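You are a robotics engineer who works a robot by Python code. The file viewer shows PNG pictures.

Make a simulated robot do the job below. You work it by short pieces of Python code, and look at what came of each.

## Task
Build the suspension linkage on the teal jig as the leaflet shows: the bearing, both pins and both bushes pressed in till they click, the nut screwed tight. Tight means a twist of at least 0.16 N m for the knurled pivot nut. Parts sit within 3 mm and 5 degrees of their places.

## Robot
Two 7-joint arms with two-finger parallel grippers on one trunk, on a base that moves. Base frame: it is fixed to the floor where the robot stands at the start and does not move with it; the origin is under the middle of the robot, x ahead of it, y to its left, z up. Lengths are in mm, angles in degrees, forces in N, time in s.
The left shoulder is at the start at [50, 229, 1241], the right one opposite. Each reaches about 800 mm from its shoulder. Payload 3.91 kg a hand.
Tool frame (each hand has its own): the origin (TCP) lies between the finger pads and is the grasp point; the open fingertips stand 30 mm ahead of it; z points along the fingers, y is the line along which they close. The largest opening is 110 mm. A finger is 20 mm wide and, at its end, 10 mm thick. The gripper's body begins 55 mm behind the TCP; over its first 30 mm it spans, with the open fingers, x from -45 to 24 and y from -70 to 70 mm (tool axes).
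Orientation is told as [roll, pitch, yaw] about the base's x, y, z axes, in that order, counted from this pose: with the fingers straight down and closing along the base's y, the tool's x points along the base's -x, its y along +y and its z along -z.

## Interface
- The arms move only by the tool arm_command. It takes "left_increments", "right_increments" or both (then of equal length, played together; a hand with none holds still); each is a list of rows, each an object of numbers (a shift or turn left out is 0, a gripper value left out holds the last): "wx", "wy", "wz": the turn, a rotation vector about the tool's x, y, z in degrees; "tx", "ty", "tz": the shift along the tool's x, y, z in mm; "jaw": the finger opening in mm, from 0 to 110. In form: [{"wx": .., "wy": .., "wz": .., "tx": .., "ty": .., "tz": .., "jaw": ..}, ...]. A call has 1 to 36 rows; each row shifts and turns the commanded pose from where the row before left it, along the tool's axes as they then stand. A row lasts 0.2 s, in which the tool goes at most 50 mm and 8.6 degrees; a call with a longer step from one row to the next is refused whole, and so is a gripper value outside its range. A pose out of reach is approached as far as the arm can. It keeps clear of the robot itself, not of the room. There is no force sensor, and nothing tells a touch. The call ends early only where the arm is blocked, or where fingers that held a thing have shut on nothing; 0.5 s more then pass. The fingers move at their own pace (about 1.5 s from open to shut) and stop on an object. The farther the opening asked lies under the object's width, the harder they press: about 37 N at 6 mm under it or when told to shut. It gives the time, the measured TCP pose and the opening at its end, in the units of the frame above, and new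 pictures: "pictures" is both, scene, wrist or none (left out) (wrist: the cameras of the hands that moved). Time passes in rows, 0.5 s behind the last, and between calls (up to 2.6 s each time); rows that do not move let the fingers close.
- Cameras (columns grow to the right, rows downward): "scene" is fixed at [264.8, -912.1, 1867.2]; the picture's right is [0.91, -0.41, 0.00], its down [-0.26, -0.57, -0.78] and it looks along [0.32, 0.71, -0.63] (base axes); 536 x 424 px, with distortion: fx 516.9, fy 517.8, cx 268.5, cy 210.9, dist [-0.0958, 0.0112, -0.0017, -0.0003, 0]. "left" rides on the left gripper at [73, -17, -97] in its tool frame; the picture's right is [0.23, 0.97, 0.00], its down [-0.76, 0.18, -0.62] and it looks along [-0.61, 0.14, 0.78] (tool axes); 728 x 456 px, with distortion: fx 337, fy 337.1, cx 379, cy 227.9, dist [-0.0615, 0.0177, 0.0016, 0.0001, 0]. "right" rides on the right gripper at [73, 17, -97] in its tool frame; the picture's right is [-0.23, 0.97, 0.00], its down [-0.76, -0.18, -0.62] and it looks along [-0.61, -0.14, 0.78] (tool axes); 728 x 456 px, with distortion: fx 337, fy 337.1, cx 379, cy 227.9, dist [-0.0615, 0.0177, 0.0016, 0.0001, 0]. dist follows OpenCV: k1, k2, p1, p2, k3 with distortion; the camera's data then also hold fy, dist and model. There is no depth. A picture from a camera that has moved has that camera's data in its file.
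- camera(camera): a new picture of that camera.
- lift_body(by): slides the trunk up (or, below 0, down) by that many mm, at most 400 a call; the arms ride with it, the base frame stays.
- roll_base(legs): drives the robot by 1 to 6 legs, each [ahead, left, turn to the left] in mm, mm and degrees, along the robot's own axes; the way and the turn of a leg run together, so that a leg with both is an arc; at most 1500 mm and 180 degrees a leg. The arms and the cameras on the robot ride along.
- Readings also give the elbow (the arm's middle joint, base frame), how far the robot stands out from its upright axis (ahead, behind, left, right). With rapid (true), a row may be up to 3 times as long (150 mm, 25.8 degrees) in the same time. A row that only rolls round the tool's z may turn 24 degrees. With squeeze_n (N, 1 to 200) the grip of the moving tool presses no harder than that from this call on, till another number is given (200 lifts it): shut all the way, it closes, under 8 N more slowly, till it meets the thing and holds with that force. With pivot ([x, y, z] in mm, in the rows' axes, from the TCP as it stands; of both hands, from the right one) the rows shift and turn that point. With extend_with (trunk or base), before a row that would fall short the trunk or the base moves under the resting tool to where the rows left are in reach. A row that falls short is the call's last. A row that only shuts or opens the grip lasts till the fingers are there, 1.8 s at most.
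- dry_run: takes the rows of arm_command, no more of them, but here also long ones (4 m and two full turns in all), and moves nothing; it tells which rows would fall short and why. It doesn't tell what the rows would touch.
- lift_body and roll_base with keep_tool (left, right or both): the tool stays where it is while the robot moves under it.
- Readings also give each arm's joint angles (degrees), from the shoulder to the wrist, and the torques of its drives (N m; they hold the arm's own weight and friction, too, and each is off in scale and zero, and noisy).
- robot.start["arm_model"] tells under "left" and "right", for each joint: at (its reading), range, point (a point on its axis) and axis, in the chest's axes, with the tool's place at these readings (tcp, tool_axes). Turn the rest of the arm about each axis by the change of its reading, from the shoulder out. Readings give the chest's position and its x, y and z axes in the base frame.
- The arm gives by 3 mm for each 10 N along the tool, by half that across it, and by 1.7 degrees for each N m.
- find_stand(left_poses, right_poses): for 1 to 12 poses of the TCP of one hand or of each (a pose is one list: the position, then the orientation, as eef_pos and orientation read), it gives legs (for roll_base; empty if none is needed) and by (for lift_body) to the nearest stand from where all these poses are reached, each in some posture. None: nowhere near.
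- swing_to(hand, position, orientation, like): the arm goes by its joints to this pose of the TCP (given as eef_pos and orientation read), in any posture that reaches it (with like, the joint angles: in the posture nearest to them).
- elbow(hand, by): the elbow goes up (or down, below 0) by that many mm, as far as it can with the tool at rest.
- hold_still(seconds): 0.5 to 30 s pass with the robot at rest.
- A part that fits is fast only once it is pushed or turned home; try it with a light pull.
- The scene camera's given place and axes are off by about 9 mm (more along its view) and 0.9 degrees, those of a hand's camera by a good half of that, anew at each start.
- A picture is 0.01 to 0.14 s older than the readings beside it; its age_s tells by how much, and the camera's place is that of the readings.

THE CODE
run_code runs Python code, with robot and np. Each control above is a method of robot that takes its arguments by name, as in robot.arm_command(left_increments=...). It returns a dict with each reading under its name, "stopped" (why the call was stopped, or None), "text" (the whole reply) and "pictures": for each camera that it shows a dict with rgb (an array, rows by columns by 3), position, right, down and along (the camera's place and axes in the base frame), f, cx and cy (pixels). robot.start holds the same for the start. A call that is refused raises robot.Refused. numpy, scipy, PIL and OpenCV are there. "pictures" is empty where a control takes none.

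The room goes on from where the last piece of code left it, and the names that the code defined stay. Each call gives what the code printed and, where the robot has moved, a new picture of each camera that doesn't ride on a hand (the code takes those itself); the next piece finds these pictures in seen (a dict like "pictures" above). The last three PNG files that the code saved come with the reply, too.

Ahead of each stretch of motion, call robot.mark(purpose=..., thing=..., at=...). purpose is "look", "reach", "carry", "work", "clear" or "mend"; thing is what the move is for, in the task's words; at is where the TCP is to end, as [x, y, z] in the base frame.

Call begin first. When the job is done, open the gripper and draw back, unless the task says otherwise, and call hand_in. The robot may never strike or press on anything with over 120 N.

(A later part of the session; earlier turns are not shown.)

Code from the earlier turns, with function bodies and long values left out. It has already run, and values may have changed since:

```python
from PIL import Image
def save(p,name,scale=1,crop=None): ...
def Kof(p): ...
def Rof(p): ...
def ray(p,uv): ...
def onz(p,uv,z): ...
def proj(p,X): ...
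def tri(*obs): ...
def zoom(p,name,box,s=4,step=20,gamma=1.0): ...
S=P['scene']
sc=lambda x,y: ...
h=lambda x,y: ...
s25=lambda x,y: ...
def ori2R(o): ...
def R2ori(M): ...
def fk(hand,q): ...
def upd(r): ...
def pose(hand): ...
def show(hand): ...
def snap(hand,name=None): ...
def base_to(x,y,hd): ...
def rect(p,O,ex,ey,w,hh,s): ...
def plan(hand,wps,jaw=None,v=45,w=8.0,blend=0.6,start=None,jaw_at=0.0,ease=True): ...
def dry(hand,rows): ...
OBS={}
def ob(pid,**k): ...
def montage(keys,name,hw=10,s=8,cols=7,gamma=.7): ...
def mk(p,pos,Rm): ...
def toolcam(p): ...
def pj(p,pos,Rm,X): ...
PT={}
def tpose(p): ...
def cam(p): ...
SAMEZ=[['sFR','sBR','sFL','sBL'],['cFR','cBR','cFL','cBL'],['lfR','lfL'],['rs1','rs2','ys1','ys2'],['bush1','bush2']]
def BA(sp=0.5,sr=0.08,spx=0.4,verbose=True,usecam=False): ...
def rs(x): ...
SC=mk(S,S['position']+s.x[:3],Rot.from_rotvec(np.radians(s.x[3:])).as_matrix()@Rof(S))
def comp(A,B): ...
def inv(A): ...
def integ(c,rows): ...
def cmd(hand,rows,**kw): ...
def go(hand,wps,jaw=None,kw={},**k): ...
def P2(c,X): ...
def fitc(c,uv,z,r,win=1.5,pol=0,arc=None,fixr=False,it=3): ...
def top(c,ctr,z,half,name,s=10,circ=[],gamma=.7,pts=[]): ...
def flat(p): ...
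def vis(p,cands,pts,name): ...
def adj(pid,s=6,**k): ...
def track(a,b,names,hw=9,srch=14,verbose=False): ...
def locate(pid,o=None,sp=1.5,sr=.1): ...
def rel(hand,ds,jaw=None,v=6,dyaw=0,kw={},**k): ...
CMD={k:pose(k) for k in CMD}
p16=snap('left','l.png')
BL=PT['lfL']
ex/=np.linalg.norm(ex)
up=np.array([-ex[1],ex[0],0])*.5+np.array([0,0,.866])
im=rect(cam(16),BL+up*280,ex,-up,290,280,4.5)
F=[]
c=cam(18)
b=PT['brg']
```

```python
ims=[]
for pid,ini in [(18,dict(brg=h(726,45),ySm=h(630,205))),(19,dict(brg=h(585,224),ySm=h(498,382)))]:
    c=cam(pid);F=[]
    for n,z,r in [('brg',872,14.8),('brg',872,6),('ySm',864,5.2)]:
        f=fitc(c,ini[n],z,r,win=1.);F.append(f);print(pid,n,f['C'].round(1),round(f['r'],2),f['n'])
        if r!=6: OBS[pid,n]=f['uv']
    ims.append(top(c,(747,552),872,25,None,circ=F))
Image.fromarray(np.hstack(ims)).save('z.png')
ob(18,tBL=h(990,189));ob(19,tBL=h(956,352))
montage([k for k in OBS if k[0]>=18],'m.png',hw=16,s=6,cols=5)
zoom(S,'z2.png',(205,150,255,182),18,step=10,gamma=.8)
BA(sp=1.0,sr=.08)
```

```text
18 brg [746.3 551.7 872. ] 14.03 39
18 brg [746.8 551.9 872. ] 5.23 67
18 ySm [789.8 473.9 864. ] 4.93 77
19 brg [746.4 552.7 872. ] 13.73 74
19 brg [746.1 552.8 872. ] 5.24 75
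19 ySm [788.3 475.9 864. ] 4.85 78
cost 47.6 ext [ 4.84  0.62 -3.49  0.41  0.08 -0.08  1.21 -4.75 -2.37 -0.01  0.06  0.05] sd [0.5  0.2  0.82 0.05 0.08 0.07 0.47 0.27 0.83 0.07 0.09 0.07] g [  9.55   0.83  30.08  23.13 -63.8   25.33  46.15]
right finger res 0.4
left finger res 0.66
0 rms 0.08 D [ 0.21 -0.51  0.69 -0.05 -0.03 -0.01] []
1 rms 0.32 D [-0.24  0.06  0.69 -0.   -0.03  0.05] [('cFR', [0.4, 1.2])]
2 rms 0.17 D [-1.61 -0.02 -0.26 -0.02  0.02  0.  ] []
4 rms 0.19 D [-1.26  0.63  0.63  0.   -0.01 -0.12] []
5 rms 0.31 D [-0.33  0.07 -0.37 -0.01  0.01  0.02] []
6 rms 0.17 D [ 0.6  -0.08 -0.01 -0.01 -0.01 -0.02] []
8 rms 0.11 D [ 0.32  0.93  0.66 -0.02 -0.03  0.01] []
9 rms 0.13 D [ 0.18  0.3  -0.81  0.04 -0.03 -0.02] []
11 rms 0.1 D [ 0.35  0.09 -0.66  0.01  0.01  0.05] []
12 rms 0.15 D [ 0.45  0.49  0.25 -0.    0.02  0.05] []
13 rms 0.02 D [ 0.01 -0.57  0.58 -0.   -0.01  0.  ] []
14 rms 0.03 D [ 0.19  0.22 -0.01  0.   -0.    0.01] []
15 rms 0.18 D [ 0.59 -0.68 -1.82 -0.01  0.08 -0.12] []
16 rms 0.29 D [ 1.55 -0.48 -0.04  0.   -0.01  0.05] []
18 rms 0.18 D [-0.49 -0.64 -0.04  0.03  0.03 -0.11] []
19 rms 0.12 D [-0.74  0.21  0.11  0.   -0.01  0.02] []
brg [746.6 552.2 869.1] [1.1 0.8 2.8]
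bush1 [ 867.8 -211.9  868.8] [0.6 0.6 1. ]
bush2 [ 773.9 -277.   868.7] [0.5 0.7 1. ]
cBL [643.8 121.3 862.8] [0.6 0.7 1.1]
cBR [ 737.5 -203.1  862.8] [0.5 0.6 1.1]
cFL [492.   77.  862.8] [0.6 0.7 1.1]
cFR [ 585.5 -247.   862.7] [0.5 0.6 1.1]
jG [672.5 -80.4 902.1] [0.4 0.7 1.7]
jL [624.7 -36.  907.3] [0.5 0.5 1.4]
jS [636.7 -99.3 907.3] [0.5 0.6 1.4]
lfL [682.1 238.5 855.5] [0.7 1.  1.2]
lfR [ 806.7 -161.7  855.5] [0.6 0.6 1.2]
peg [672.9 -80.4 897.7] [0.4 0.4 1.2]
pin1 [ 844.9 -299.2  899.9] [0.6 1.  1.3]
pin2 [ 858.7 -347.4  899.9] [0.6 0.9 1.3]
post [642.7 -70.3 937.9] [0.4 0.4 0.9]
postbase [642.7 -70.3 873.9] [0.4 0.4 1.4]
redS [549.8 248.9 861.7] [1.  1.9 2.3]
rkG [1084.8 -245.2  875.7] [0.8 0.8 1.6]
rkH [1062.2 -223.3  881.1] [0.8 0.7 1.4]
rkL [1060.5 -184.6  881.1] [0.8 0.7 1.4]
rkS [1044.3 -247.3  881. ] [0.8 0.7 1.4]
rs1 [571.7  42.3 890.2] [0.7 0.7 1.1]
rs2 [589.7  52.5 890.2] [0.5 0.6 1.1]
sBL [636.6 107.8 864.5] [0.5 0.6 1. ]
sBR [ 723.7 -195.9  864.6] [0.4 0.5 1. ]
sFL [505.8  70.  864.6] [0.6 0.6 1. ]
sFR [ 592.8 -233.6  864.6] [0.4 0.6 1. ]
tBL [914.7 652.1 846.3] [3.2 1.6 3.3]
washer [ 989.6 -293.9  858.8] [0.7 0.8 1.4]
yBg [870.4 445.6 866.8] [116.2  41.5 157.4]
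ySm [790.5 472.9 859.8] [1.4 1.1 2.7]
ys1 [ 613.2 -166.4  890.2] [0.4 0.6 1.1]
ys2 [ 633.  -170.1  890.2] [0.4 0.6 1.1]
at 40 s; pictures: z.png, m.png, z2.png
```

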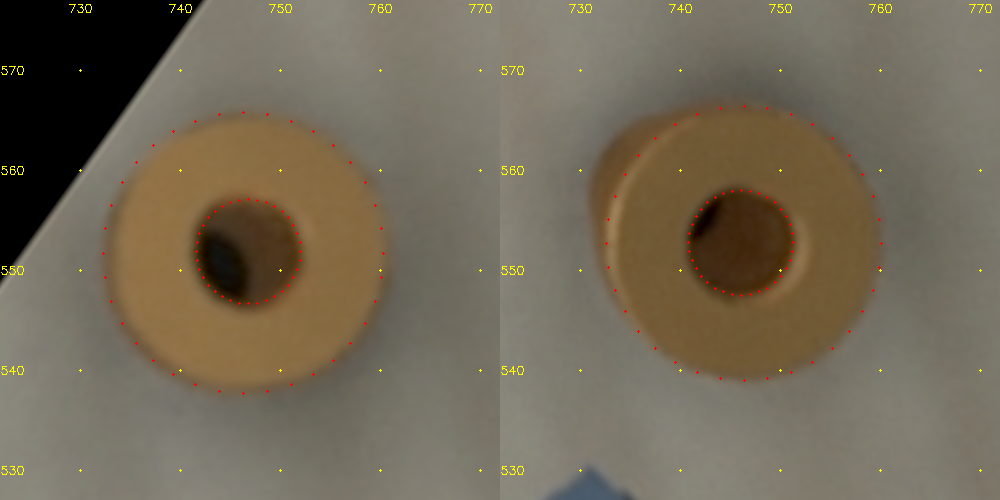

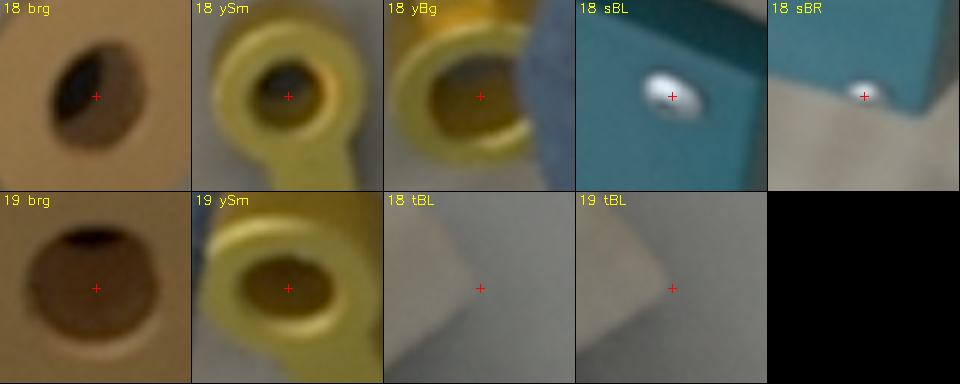

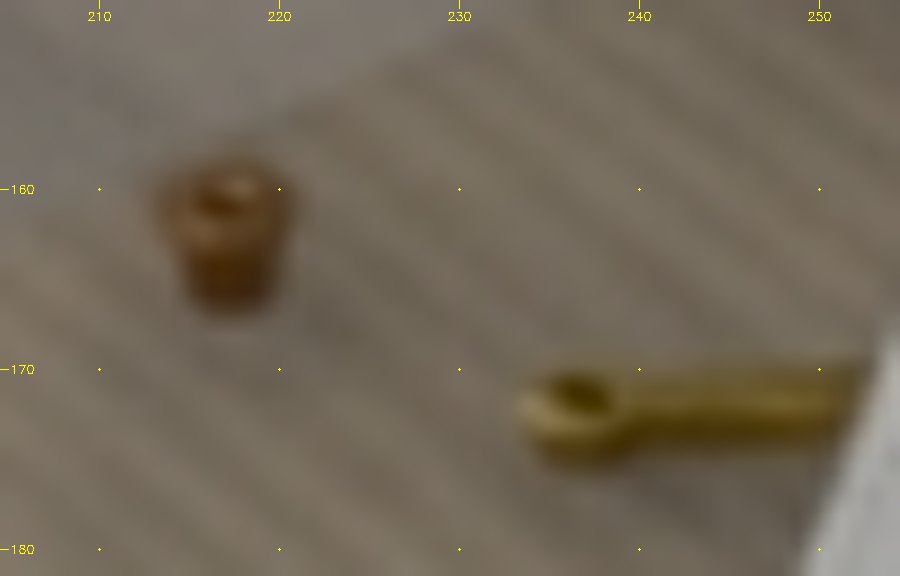

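```python
rel('left',[(-1.2,2.2,-15),(-1.2,2.2,-33)],v=14,jaw=38)
p=snap('left','l.png');c=cam(p);ims=[]
for z in (866,869,872):
    f=fitc(c,P2(c,PT['brg'])[0],z,14,win=1.5);g=fitc(c,f['C'],z,5.3,win=1.);f0=fitc(cam(19),OBS[19,'brg'],z,14,win=1);print(z,f['C'].round(1),round(f['r'],2),f['n'],g['C'].round(1),round(g['r'],2),'| prev',f0['C'].round(1),round(f0['r'],2))
top(c,(747,552),872,25,'z.png',s=16,circ=[f,g])
```

```text
t 41.0 left [747.3, 553.9, 895.5] [0.0, -0.1, -49.9] gap 38.2 q [84.7, 111.0, -131.3, 50.4, 125.2, -57.7, -74.3] tau [-3.66, 2.64, 4.38, -2.98, -0.1, 0.04, 0.14] elb [514.9, 432.2, 1234.1] chest [163.5, 43.5, 1240.2] stopped None
  cmd [743.7 552.9 895. ] [  0.   0. -50.] meas-cmd [3.6 1.  0.5]
pic 20
866 [749.5 551.6 866. ] 14.01 61 [748.7 552.  866. ] 5.6 | prev [747.9 551.4 866. ] 14.34
869 [747.5 553.  869. ] 14.13 63 [747.2 553.1 869. ] 5.47 | prev [746.7 552.2 869. ] 14.08
872 [746.  554.1 872. ] 13.8 61 [745.6 554.1 872. ] 5.34 | prev [745.5 553.  872. ] 13.81
at 41 s; pictures: scene, l.png, z.png
```

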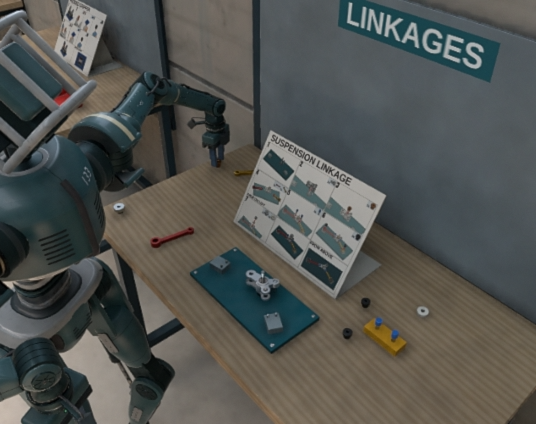

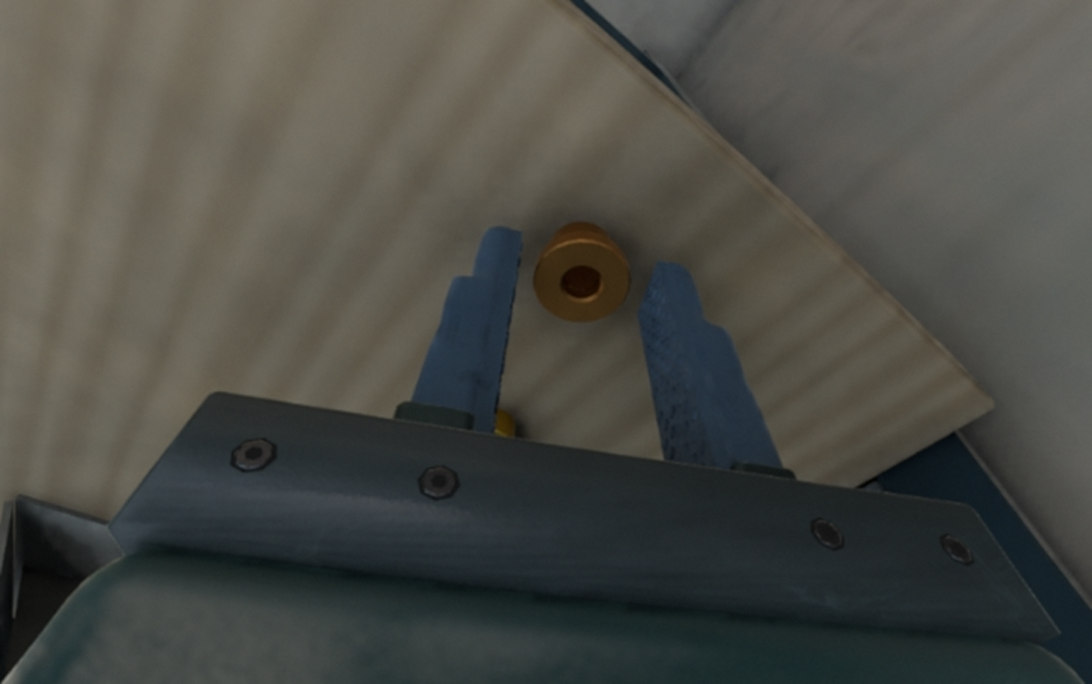

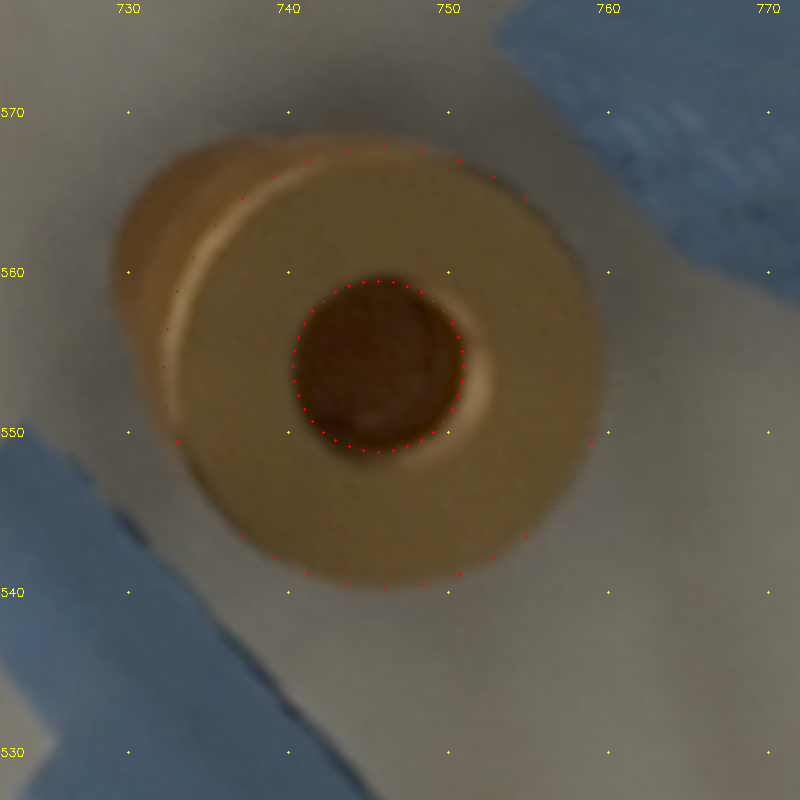

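```python
p0,Q0=CMD['left']
cmd('left',plan('left',[(p0+[0,-.6,-1.6],None)],start=CMD['left'])+[dict(jaw=0)])
p21=snap('left','l.png')
f=fitc(flat(p21),h(581,285),-25,14,win=1.5);print(f)
top(flat(p21),(0,0),-25,25,'z.png',s=16,circ=[f])
vis(p21,[([650,-40,1000],-75),([620,-35,995],-75),([632,-35,995],-75),([642.7,-70.3,990],-75)],[PT['post']],'v.png')
```

```text
t 41.7 left [746.6, 552.5, 894.0] [0.0, -0.1, -49.9] gap 26.5 q [84.8, 111.1, -131.6, 50.7, 125.2, -57.3, -74.2] tau [-3.7, 3.4, 4.21, -3.18, -0.06, -0.12, 0.12] elb [514.9, 432.2, 1234.1] chest [163.5, 43.5, 1240.2] stopped None
  cmd [743.7 552.3 893.4] [  0.   0. -50.] meas-cmd [2.9 0.2 0.6]
pic 21
{'C': array([  1.30795271,   0.22469506, -25.        ]), 'r': np.float64(14.142703792168213), 'uv': array([388.64965096, 191.28328572]), 'n': 52, 'N': 90}
at 42 s; pictures: scene, l.png, z.png, v.png
```

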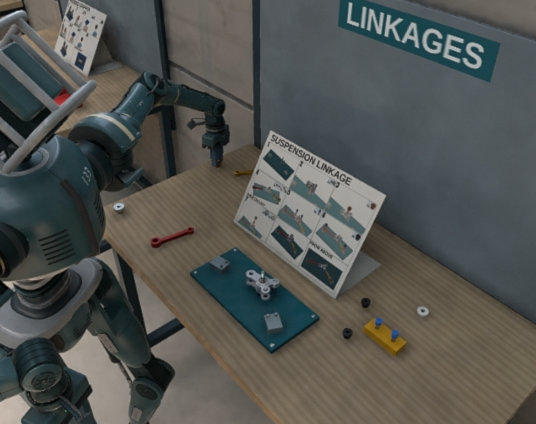

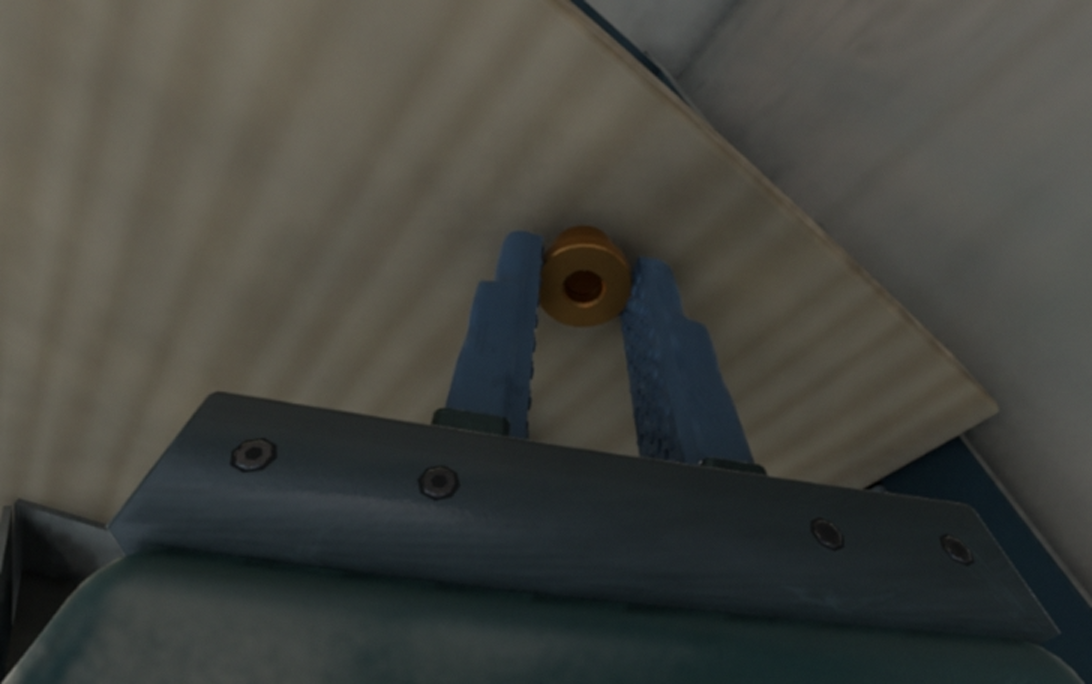

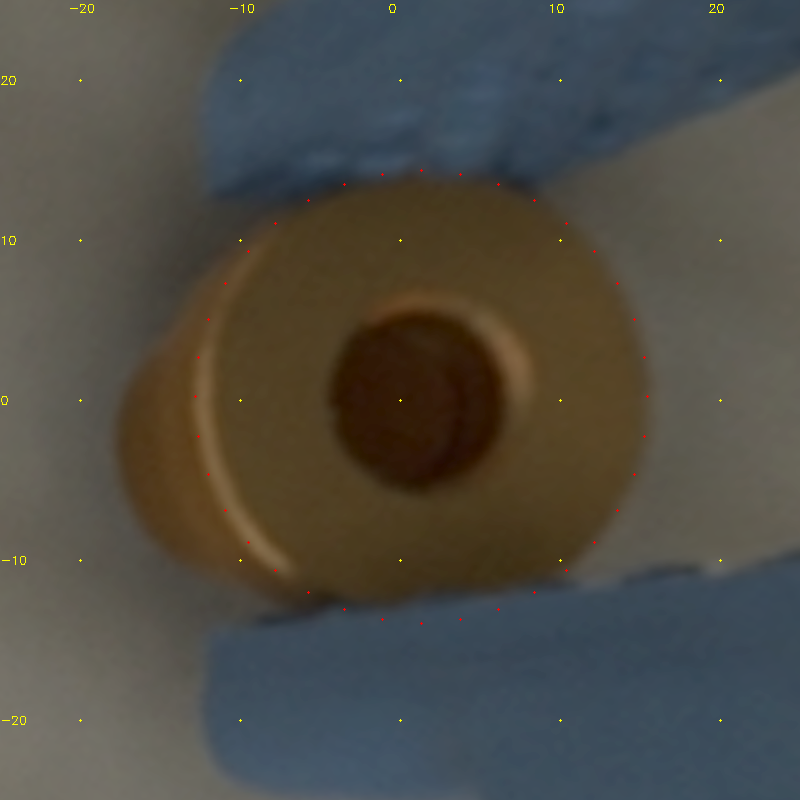

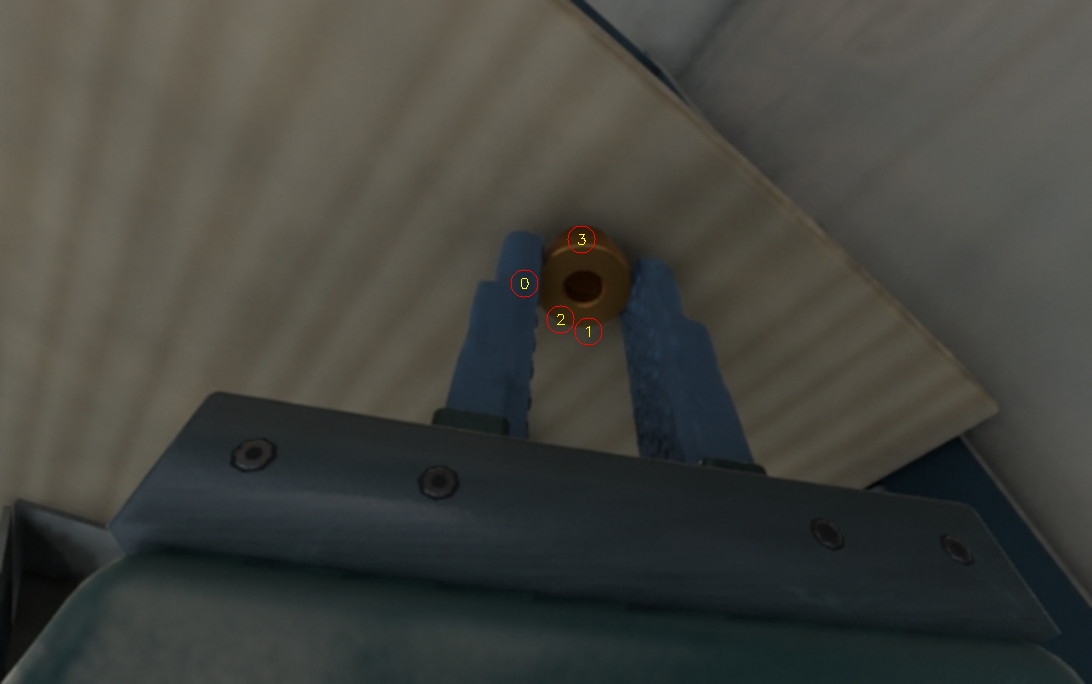

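```python
robot.mark(purpose='carry',thing='bearing',at=[642,-69,936])
BRG=np.array([-1.3,.2,44])
tgt=PT['post']+[0,0,16]-ori2R([0,0,-70])@BRG
rows=plan('left',[([740,545,950],None,25),([640,300,1020],-58),(tgt+[-3,30,8],-70),(tgt+[-2,0,0],-70,25)],start=CMD['left'])
if 'every row' in dry('left',rows):
    cmd('left',rows)
    p22=snap('left','l.png')
    c=cam(22);top(c,(645,-70),907,55,'z.png',s=9,circ=[(PT['jL'],13),(PT['jS'],11),(PT['jG'],10),(PT['post'],4)])
```

```text
19 rows: every row is in reach
t 46.1 left [642.8, -68.3, 999.0] [0.1, 0.0, -70.0] gap 26.5 q [53.9, 59.5, -55.9, 114.4, 74.8, -99.0, 25.8] tau [10.57, 5.43, 6.73, 0.77, 0.09, -0.06, 0.07] elb [655.0, 225.6, 1146.4] chest [163.5, 43.5, 1240.2] stopped None
  cmd [640.  -69.1 997.9] [  0.   0. -70.] meas-cmd [2.8 0.8 1.1]
pic 22
at 46 s; pictures: scene, l.png, z.png
```

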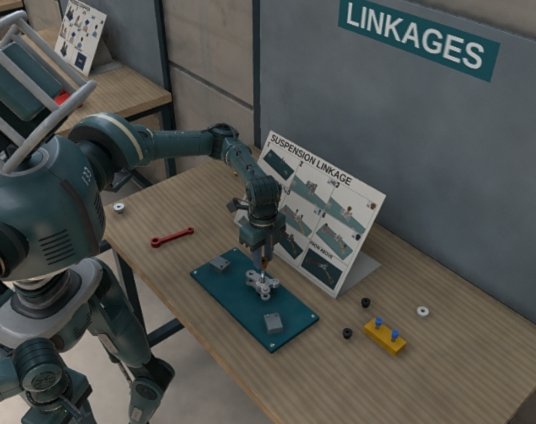

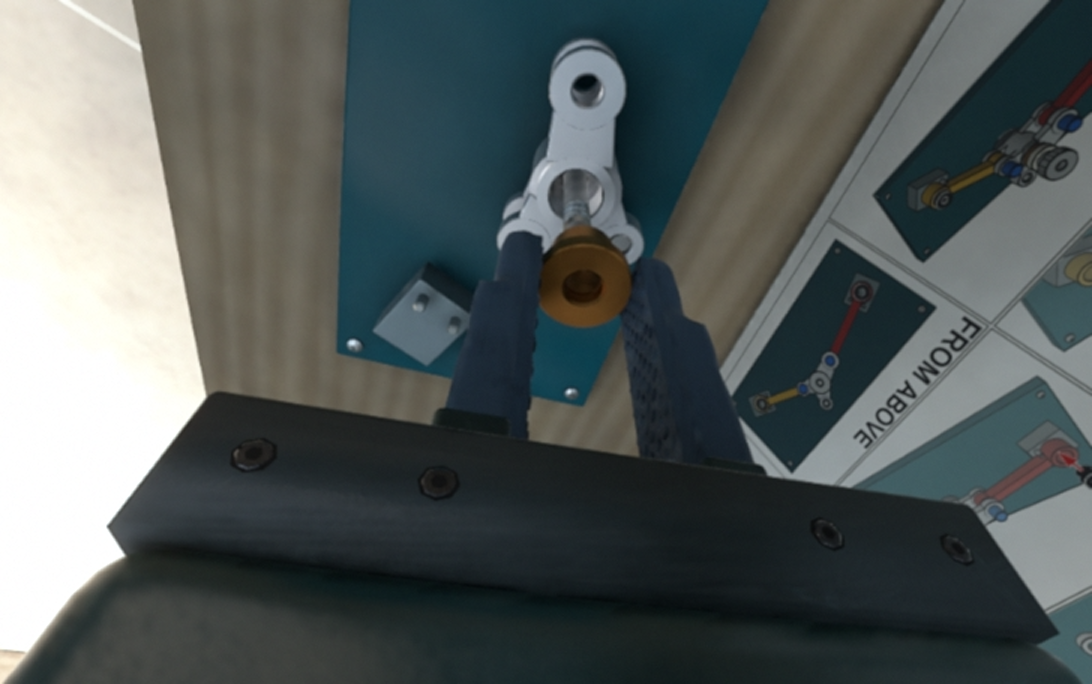

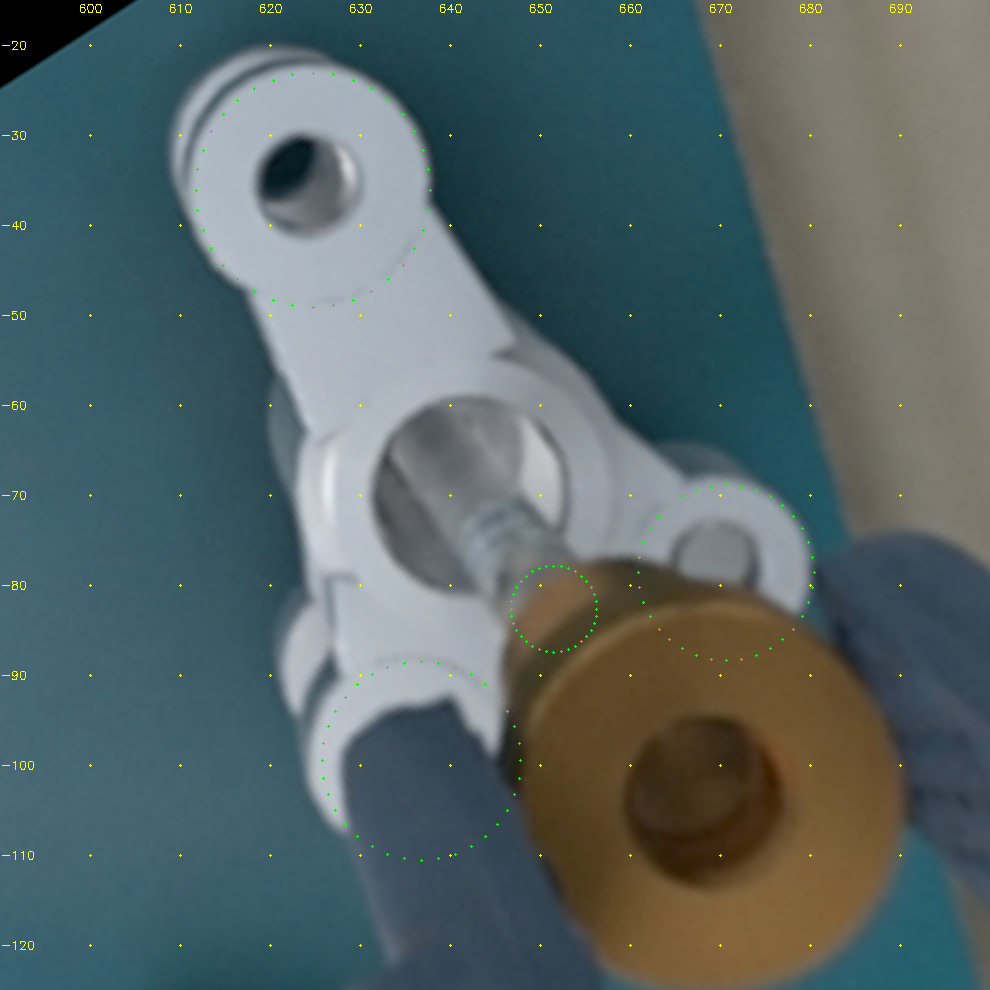

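```python
PT['jH']=np.array([*PT['post'][:2],PT['jL'][2]]);SAMEZ[-1]=['jL','jS','jH']
def circ(pid,n,r,win=1.2,arc=None,add=True,**k):
    f=fitc(cam(pid),PT[n],PT[n][2],r,win=win,arc=arc,**k);print(' ',pid,n,f['C'].round(2),'r',round(f['r'],2),f['n'],'/',f['N'])
    if add: OBS[pid,n]=f['uv']
    return f
F=[circ(22,'jL',13),circ(22,'jH',11,arc=(-30,260)),circ(22,'jG',10.2,arc=(-30,120))]
ob(22,sFR=h(354.5,345.5),sBR=h(572,393),ys1=h(418,306),ys2=h(453,329),cFR=h(335.5,353),cBR=h(584,406))
montage([k for k in OBS if k[0]==22],'m.png',hw=16,s=6,cols=5)
tp,tR=locate(22)
f=fitc(flat(22),h(581,285),-25,14,win=1.,arc=(-50,50,130,230));g=fitc(flat(22),h(581,285),-25,5.5,win=1.);g0=fitc(flat(21),h(581,285),-25,5.5,win=1.);print(f,g,g0)
for z in (-42,-43,-44,-45): print(fitc(flat(22),[1.3,.2,0],z,10,win=1.,arc=(150,240),fixr=True)['C'],fitc(flat(21),[1.3,.2,0],z,10,win=1.,arc=(150,240),fixr=True)['C'])
print(tp+tR@BRG-PT['post'])
```

```text
22 jL [624.22 -35.61 907.31] r 13.56 68 / 90
  22 jH [642.27 -69.97 907.31] r 11.12 74 / 97
  22 jG [671.46 -80.2  902.15] r 10.69 47 / 50
locate 22 [ 0.56 -0.53 -0.42  0.01 -0.06 -0.05] {'jL': 0.25, 'jH': 0.25, 'jG': 0.91, 'sFR': 0.26, 'sBR': 0.32, 'ys1': 1.09, 'ys2': 0.43, 'cFR': 0.84, 'cBR': 0.61}
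{'C': array([  1.52928332,   0.21426553, -25.        ]), 'r': np.float64(14.36774086446344), 'uv': array([388.50205215, 191.69946068]), 'n': 62, 'N': 68} {'C': array([  1.03442455,  -0.13637088, -25.        ]), 'r': np.float64(5.71014567059636), 'uv': array([387.99646518, 190.6012395 ]), 'n': 66, 'N': 90} {'C': array([  1.05971362,   0.05847557, -25.        ]), 'r': np.float64(5.466396339651679), 'uv': array([388.41789502, 190.73635589]), 'n': 77, 'N': 90}
[  0.00528032  -0.17134328 -42.        ] [ -0.06213541  -0.07584633 -42.        ]
[  0.46329304  -0.04391812 -43.        ] [  0.38293308   0.07875515 -43.        ]
[  0.90318594   0.08336291 -44.        ] [  0.84008281   0.21353665 -44.        ]
[  1.33715101   0.2379044  -45.        ] [  1.29472139   0.34424719 -45.        ]
[ 1.4255703   0.31883222 16.71547656]
at 46 s; pictures: m.png
```

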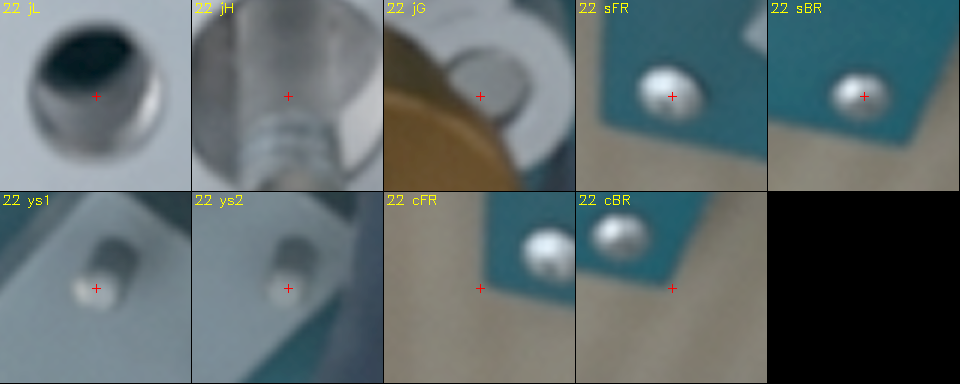

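```python
adj(22,sFR=(-1,-2),sBR=(-4,0),ys1=(0,2),cFR=(3,-2),cBR=(-3,-1))
rel('left',[(-1.4,-.3,-6),(-1.4,-.3,-13)],v=7)
p=snap('left','l.png');i=p['id']
F=[circ(i,'jL',13),circ(i,'jH',11,arc=(0,230))]
tp,tR=locate(i,track(22,i,['sFR','sBR','ys1'],hw=7))
print(tp+tR@BRG-PT['post'])
```

```text
t 47.0 left [640.9, -69.4, 986.0] [0.1, 0.1, -70.0] gap 26.5 q [52.5, 59.2, -56.8, 114.3, 73.3, -97.4, 25.9] tau [9.74, 5.24, 6.9, 1.36, -0.08, 0.01, 0.13] elb [654.6, 226.9, 1142.3] chest [163.6, 43.4, 1240.2] stopped None
  cmd [638.6 -69.4 984.9] [  0.   0. -70.] meas-cmd [2.3 0.  1.1]
pic 23
  23 jL [624.61 -36.29 907.31] r 13.59 63 / 90
  23 jH [642.28 -70.53 907.31] r 10.61 60 / 77
locate 23 [ 0.37  0.09 -0.71  0.03  0.01 -0.02] {'jL': 0.35, 'jH': 0.42, 'sFR': 0.4, 'sBR': 0.1, 'ys1': 0.69}
[-0.7294565  -0.07036431  3.42364163]
at 47 s; pictures: scene, l.png
```

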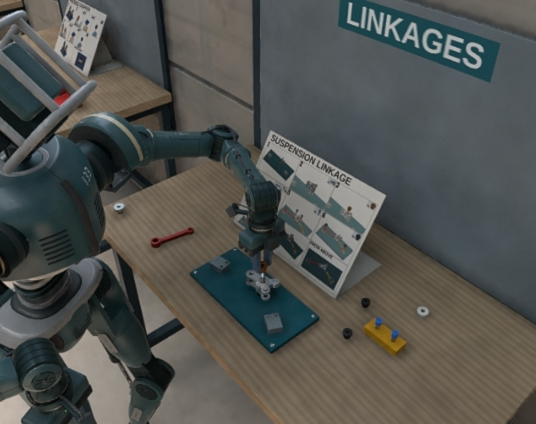

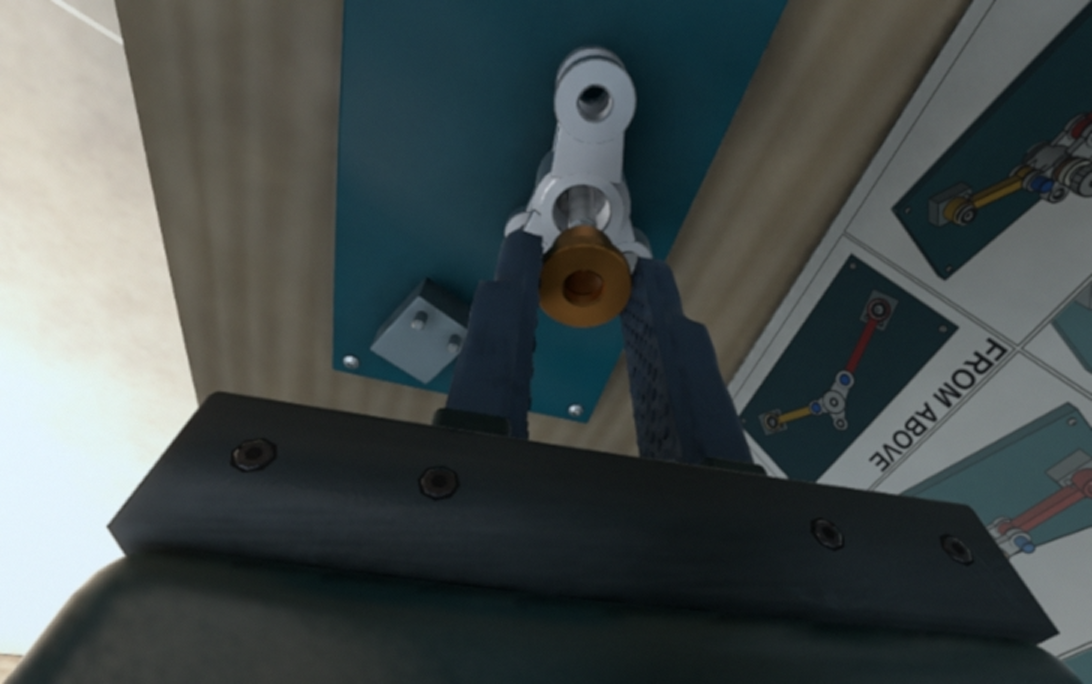

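```python
rel('left',[(.6,0,-3),(.7,0,-16)],v=6)
p=snap('left','l.png');i=p['id']
zoom(p,'z.png',(320,110,460,230),7,gamma=.7)
```

```text
t 48.1 left [642.4, -70.1, 969.0] [0.2, -0.1, -70.0] gap 26.5 q [50.8, 59.0, -57.6, 113.6, 71.3, -95.3, 25.4] tau [8.77, 4.65, 5.94, 1.65, 0.53, -0.11, 0.1] elb [651.9, 231.2, 1139.3] chest [163.8, 43.4, 1240.2] stopped None
  cmd [639.3 -69.4 968.9] [  0.   0. -70.] meas-cmd [ 3.1 -0.7  0.1]
pic 24
at 48 s; pictures: scene, l.png, z.png
```

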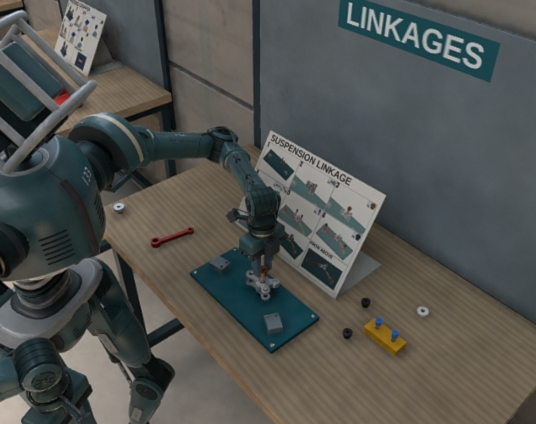

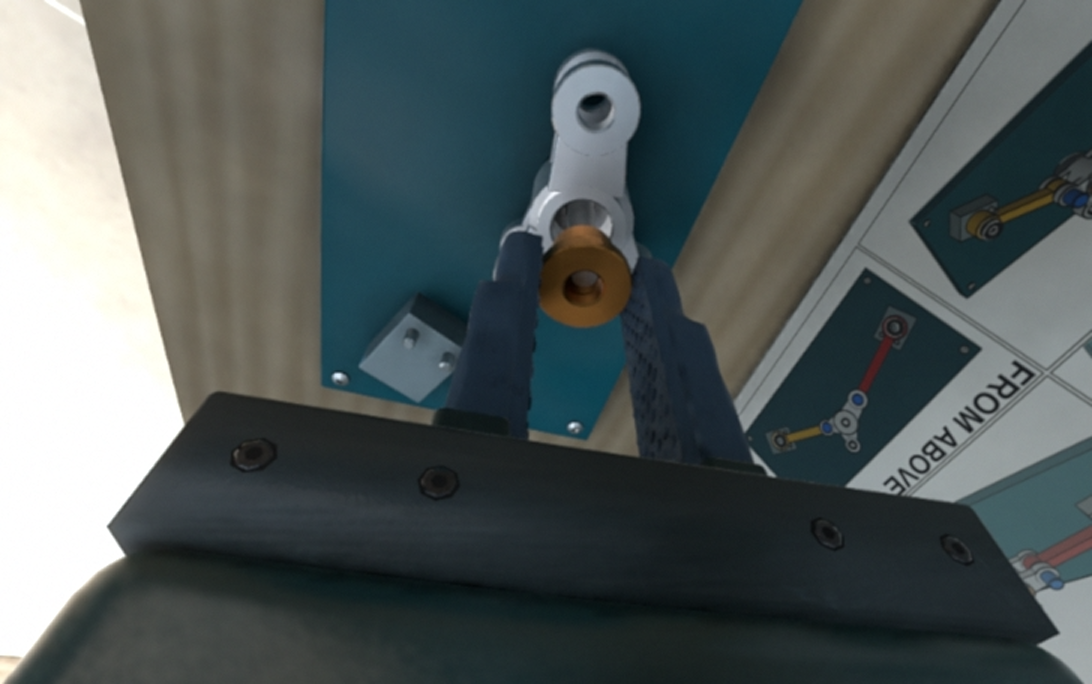

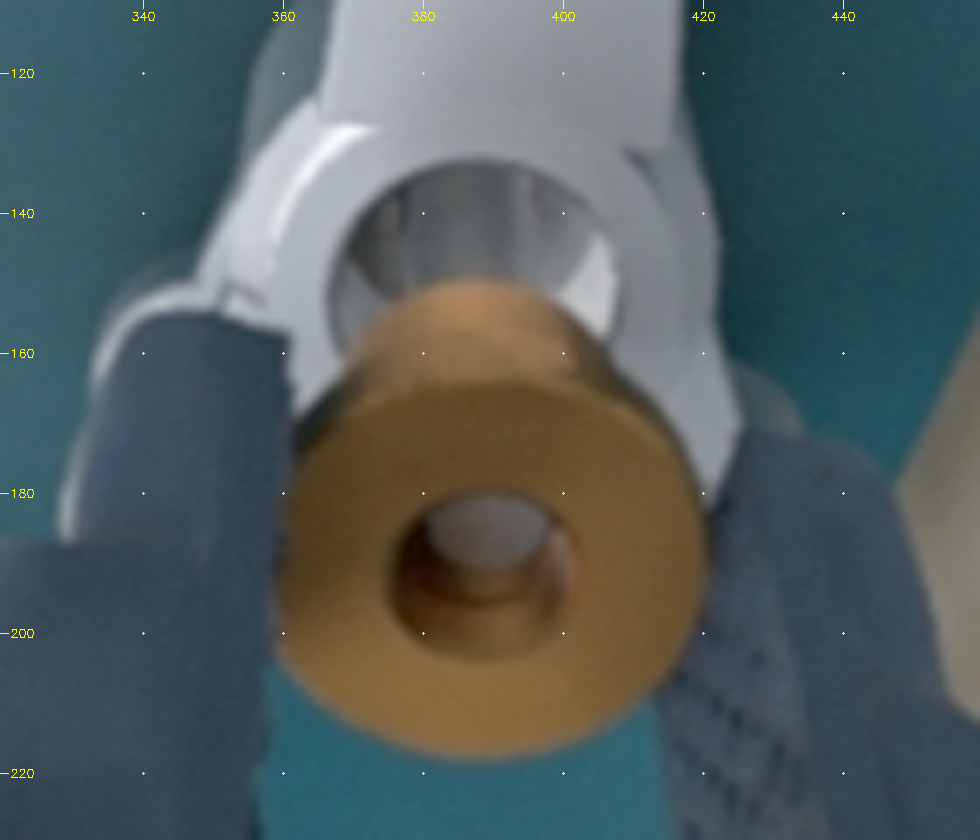

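```python
robot.mark(purpose='work',thing='bearing',at=[642,-69,936])
rel('left',[(0,0,-39)],v=7)
p=snap('left','l.png');i=p['id']
zoom(p,'z.png',(320,110,460,260),6,gamma=.7)
circ(i,'jL',13);circ(i,'post',4.1,win=.8);tp,tR=locate(i);print(tp)
print(fitc(flat(i),h(581,285),-25,14,win=1.,arc=(130,230),fixr=True),fitc(flat(22),h(581,285),-25,14,win=1.,arc=(130,230),fixr=True))
```

```text
t 49.7 left [642.0, -70.2, 938.2] [0.2, -0.1, -70.0] gap 26.5 q [47.7, 57.9, -59.2, 111.0, 68.0, -91.5, 24.2] tau [3.9, 2.66, 2.21, -0.22, -0.1, 0.91, 0.11] elb [647.5, 228.3, 1128.8] chest [163.1, 44.2, 1240.4] stopped None
  cmd [639.3 -69.4 929.9] [  0.   0. -70.] meas-cmd [ 2.7 -0.8  8.3]
pic 25
  25 jL [624.49 -35.82 907.31] r 13.61 61 / 90
  25 post [643.09 -70.69 937.87] r 4.07 81 / 90
locate 25 [ 0.46 -0.61 -1.65  0.01 -0.03 -0.04] {'jL': 0.23, 'post': 0.23}
[642.45558936 -70.81151251 936.54570638]
{'C': array([  1.34898662,   0.55869745, -25.        ]), 'r': 14, 'uv': array([389.37183264, 191.50980821]), 'n': 23, 'N': 34} {'C': array([  1.13287422,   0.14497481, -25.        ]), 'r': 14, 'uv': array([388.57006453, 190.91438489]), 'n': 30, 'N': 34}
at 50 s; pictures: scene, l.png, z.png
```

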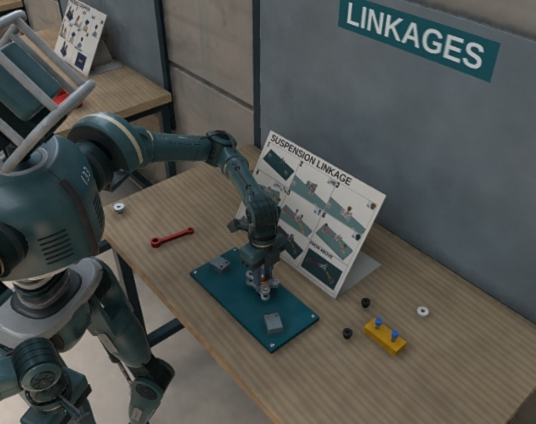

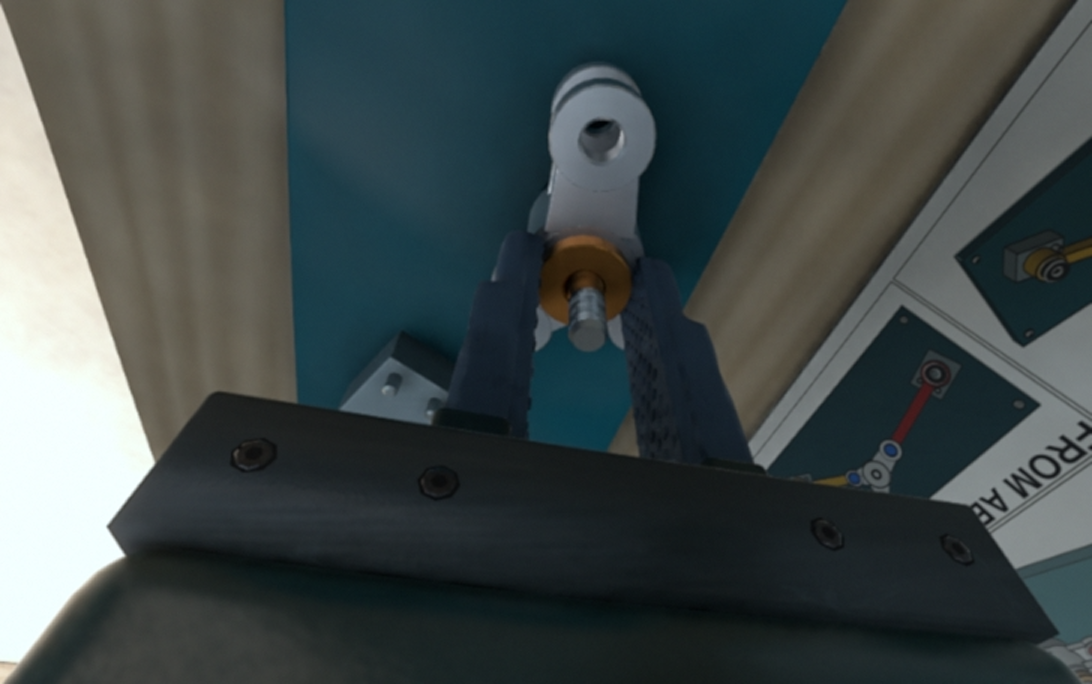

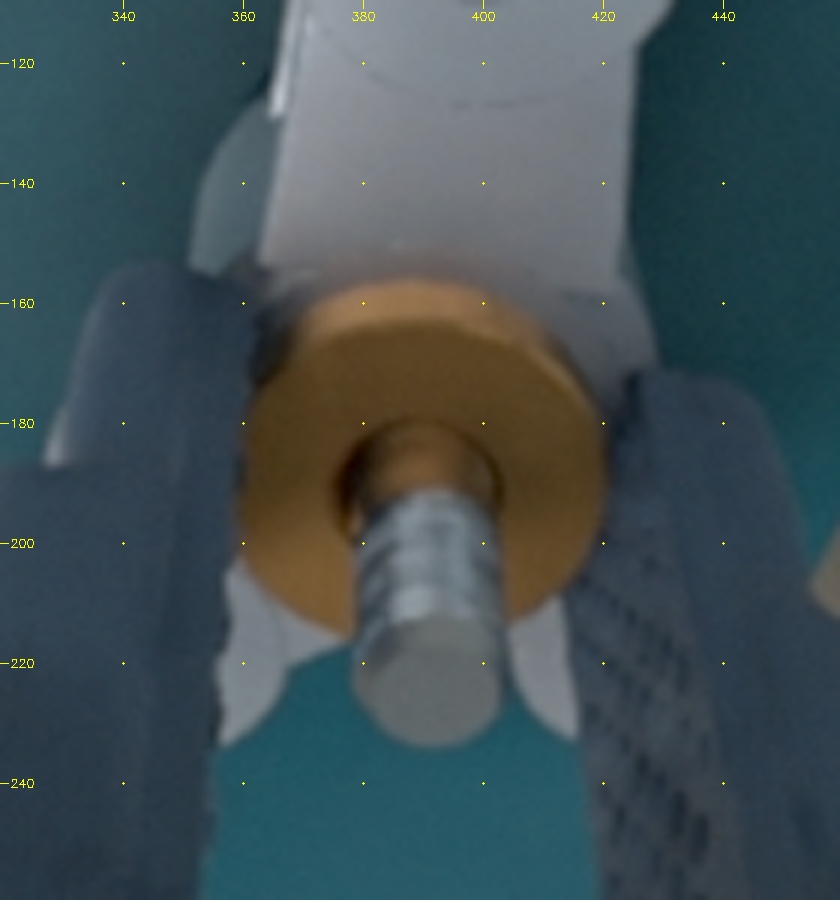

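```python
rel('left',[(0,0,-8)],v=4)
p=snap('left');i=p['id']
zoom(p,'z.png',(320,110,460,260),6,gamma=.7)
circ(i,'jL',13);circ(i,'post',4.1,win=.8);tp,tR=locate(i);print(tp)
print(fitc(flat(i),h(581,285),-25,14,win=1.,arc=(130,230),fixr=True))
```

```text
t 50.6 left [641.9, -70.0, 938.2] [0.1, -0.3, -70.1] gap 26.5 q [47.5, 58.0, -59.1, 111.0, 67.8, -91.2, 24.1] tau [-0.87, 2.07, -2.26, -2.4, -0.46, 1.26, 0.06] elb [646.7, 229.6, 1125.1] chest [160.4, 43.2, 1240.5] stopped None
  cmd [639.3 -69.4 921.9] [  0.   0. -70.] meas-cmd [ 2.6 -0.6 16.3]
pic 26
  26 jL [624.46 -35.74 907.31] r 13.6 68 / 90
  26 post [643.02 -70.68 937.87] r 4.13 81 / 90
locate 26 [ 0.53 -0.69 -1.71  0.01 -0.02 -0.03] {'jL': 0.16, 'post': 0.16}
[642.43494806 -70.68669155 936.48843615]
{'C': array([  1.76255121,  -0.4487461 , -25.        ]), 'r': 14, 'uv': array([386.89276031, 191.8482802 ]), 'n': 22, 'N': 34}
at 51 s; pictures: scene, z.png
```

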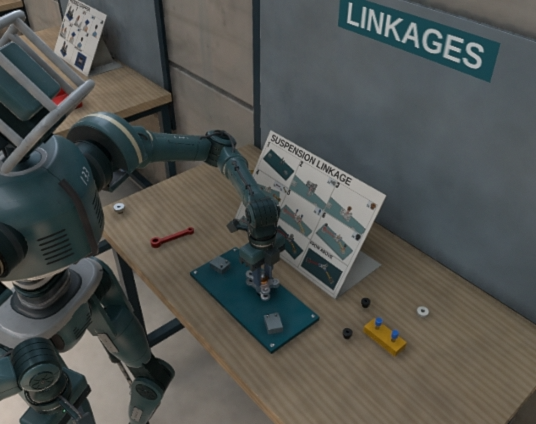

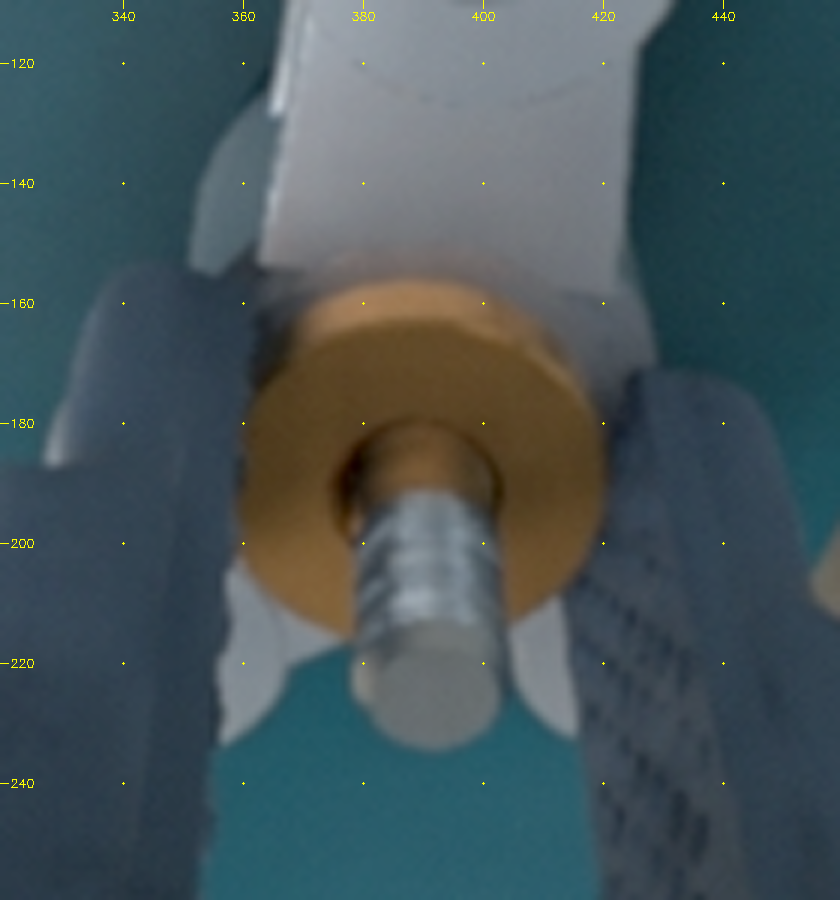

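```python
rel('left',[(0,0,19.5)],v=8)
p=snap('left');i=p['id']
zoom(p,'z.png',(320,110,460,260),6,gamma=.7)
for k in (26,i):
    print(k,fitc(flat(k),h(602,140),-29,13.5,win=1.2)['C'],fitc(flat(k),(391,222),1,4.1,win=1.2)['C'])
```

```text
t 51.7 left [640.7, -69.8, 940.5] [0.1, 0.2, -70.1] gap 26.5 q [47.8, 58.2, -58.8, 111.6, 68.4, -92.1, 24.5] tau [9.3, 5.28, 6.32, 2.39, 0.37, -0.02, 0.16] elb [646.4, 231.6, 1129.6] chest [164.0, 41.4, 1239.9] stopped None
  cmd [639.3 -69.4 941.4] [  0.   0. -70.] meas-cmd [ 1.4 -0.4 -0.9]
pic 27
26 [-38.86962392  -5.02186639 -29.        ] [-1.17656766  0.1917371   1.        ]
27 [-39.29428007  -5.58417835 -29.        ] [-1.55046646 -0.28610232  1.        ]
at 52 s; pictures: scene, z.png
```

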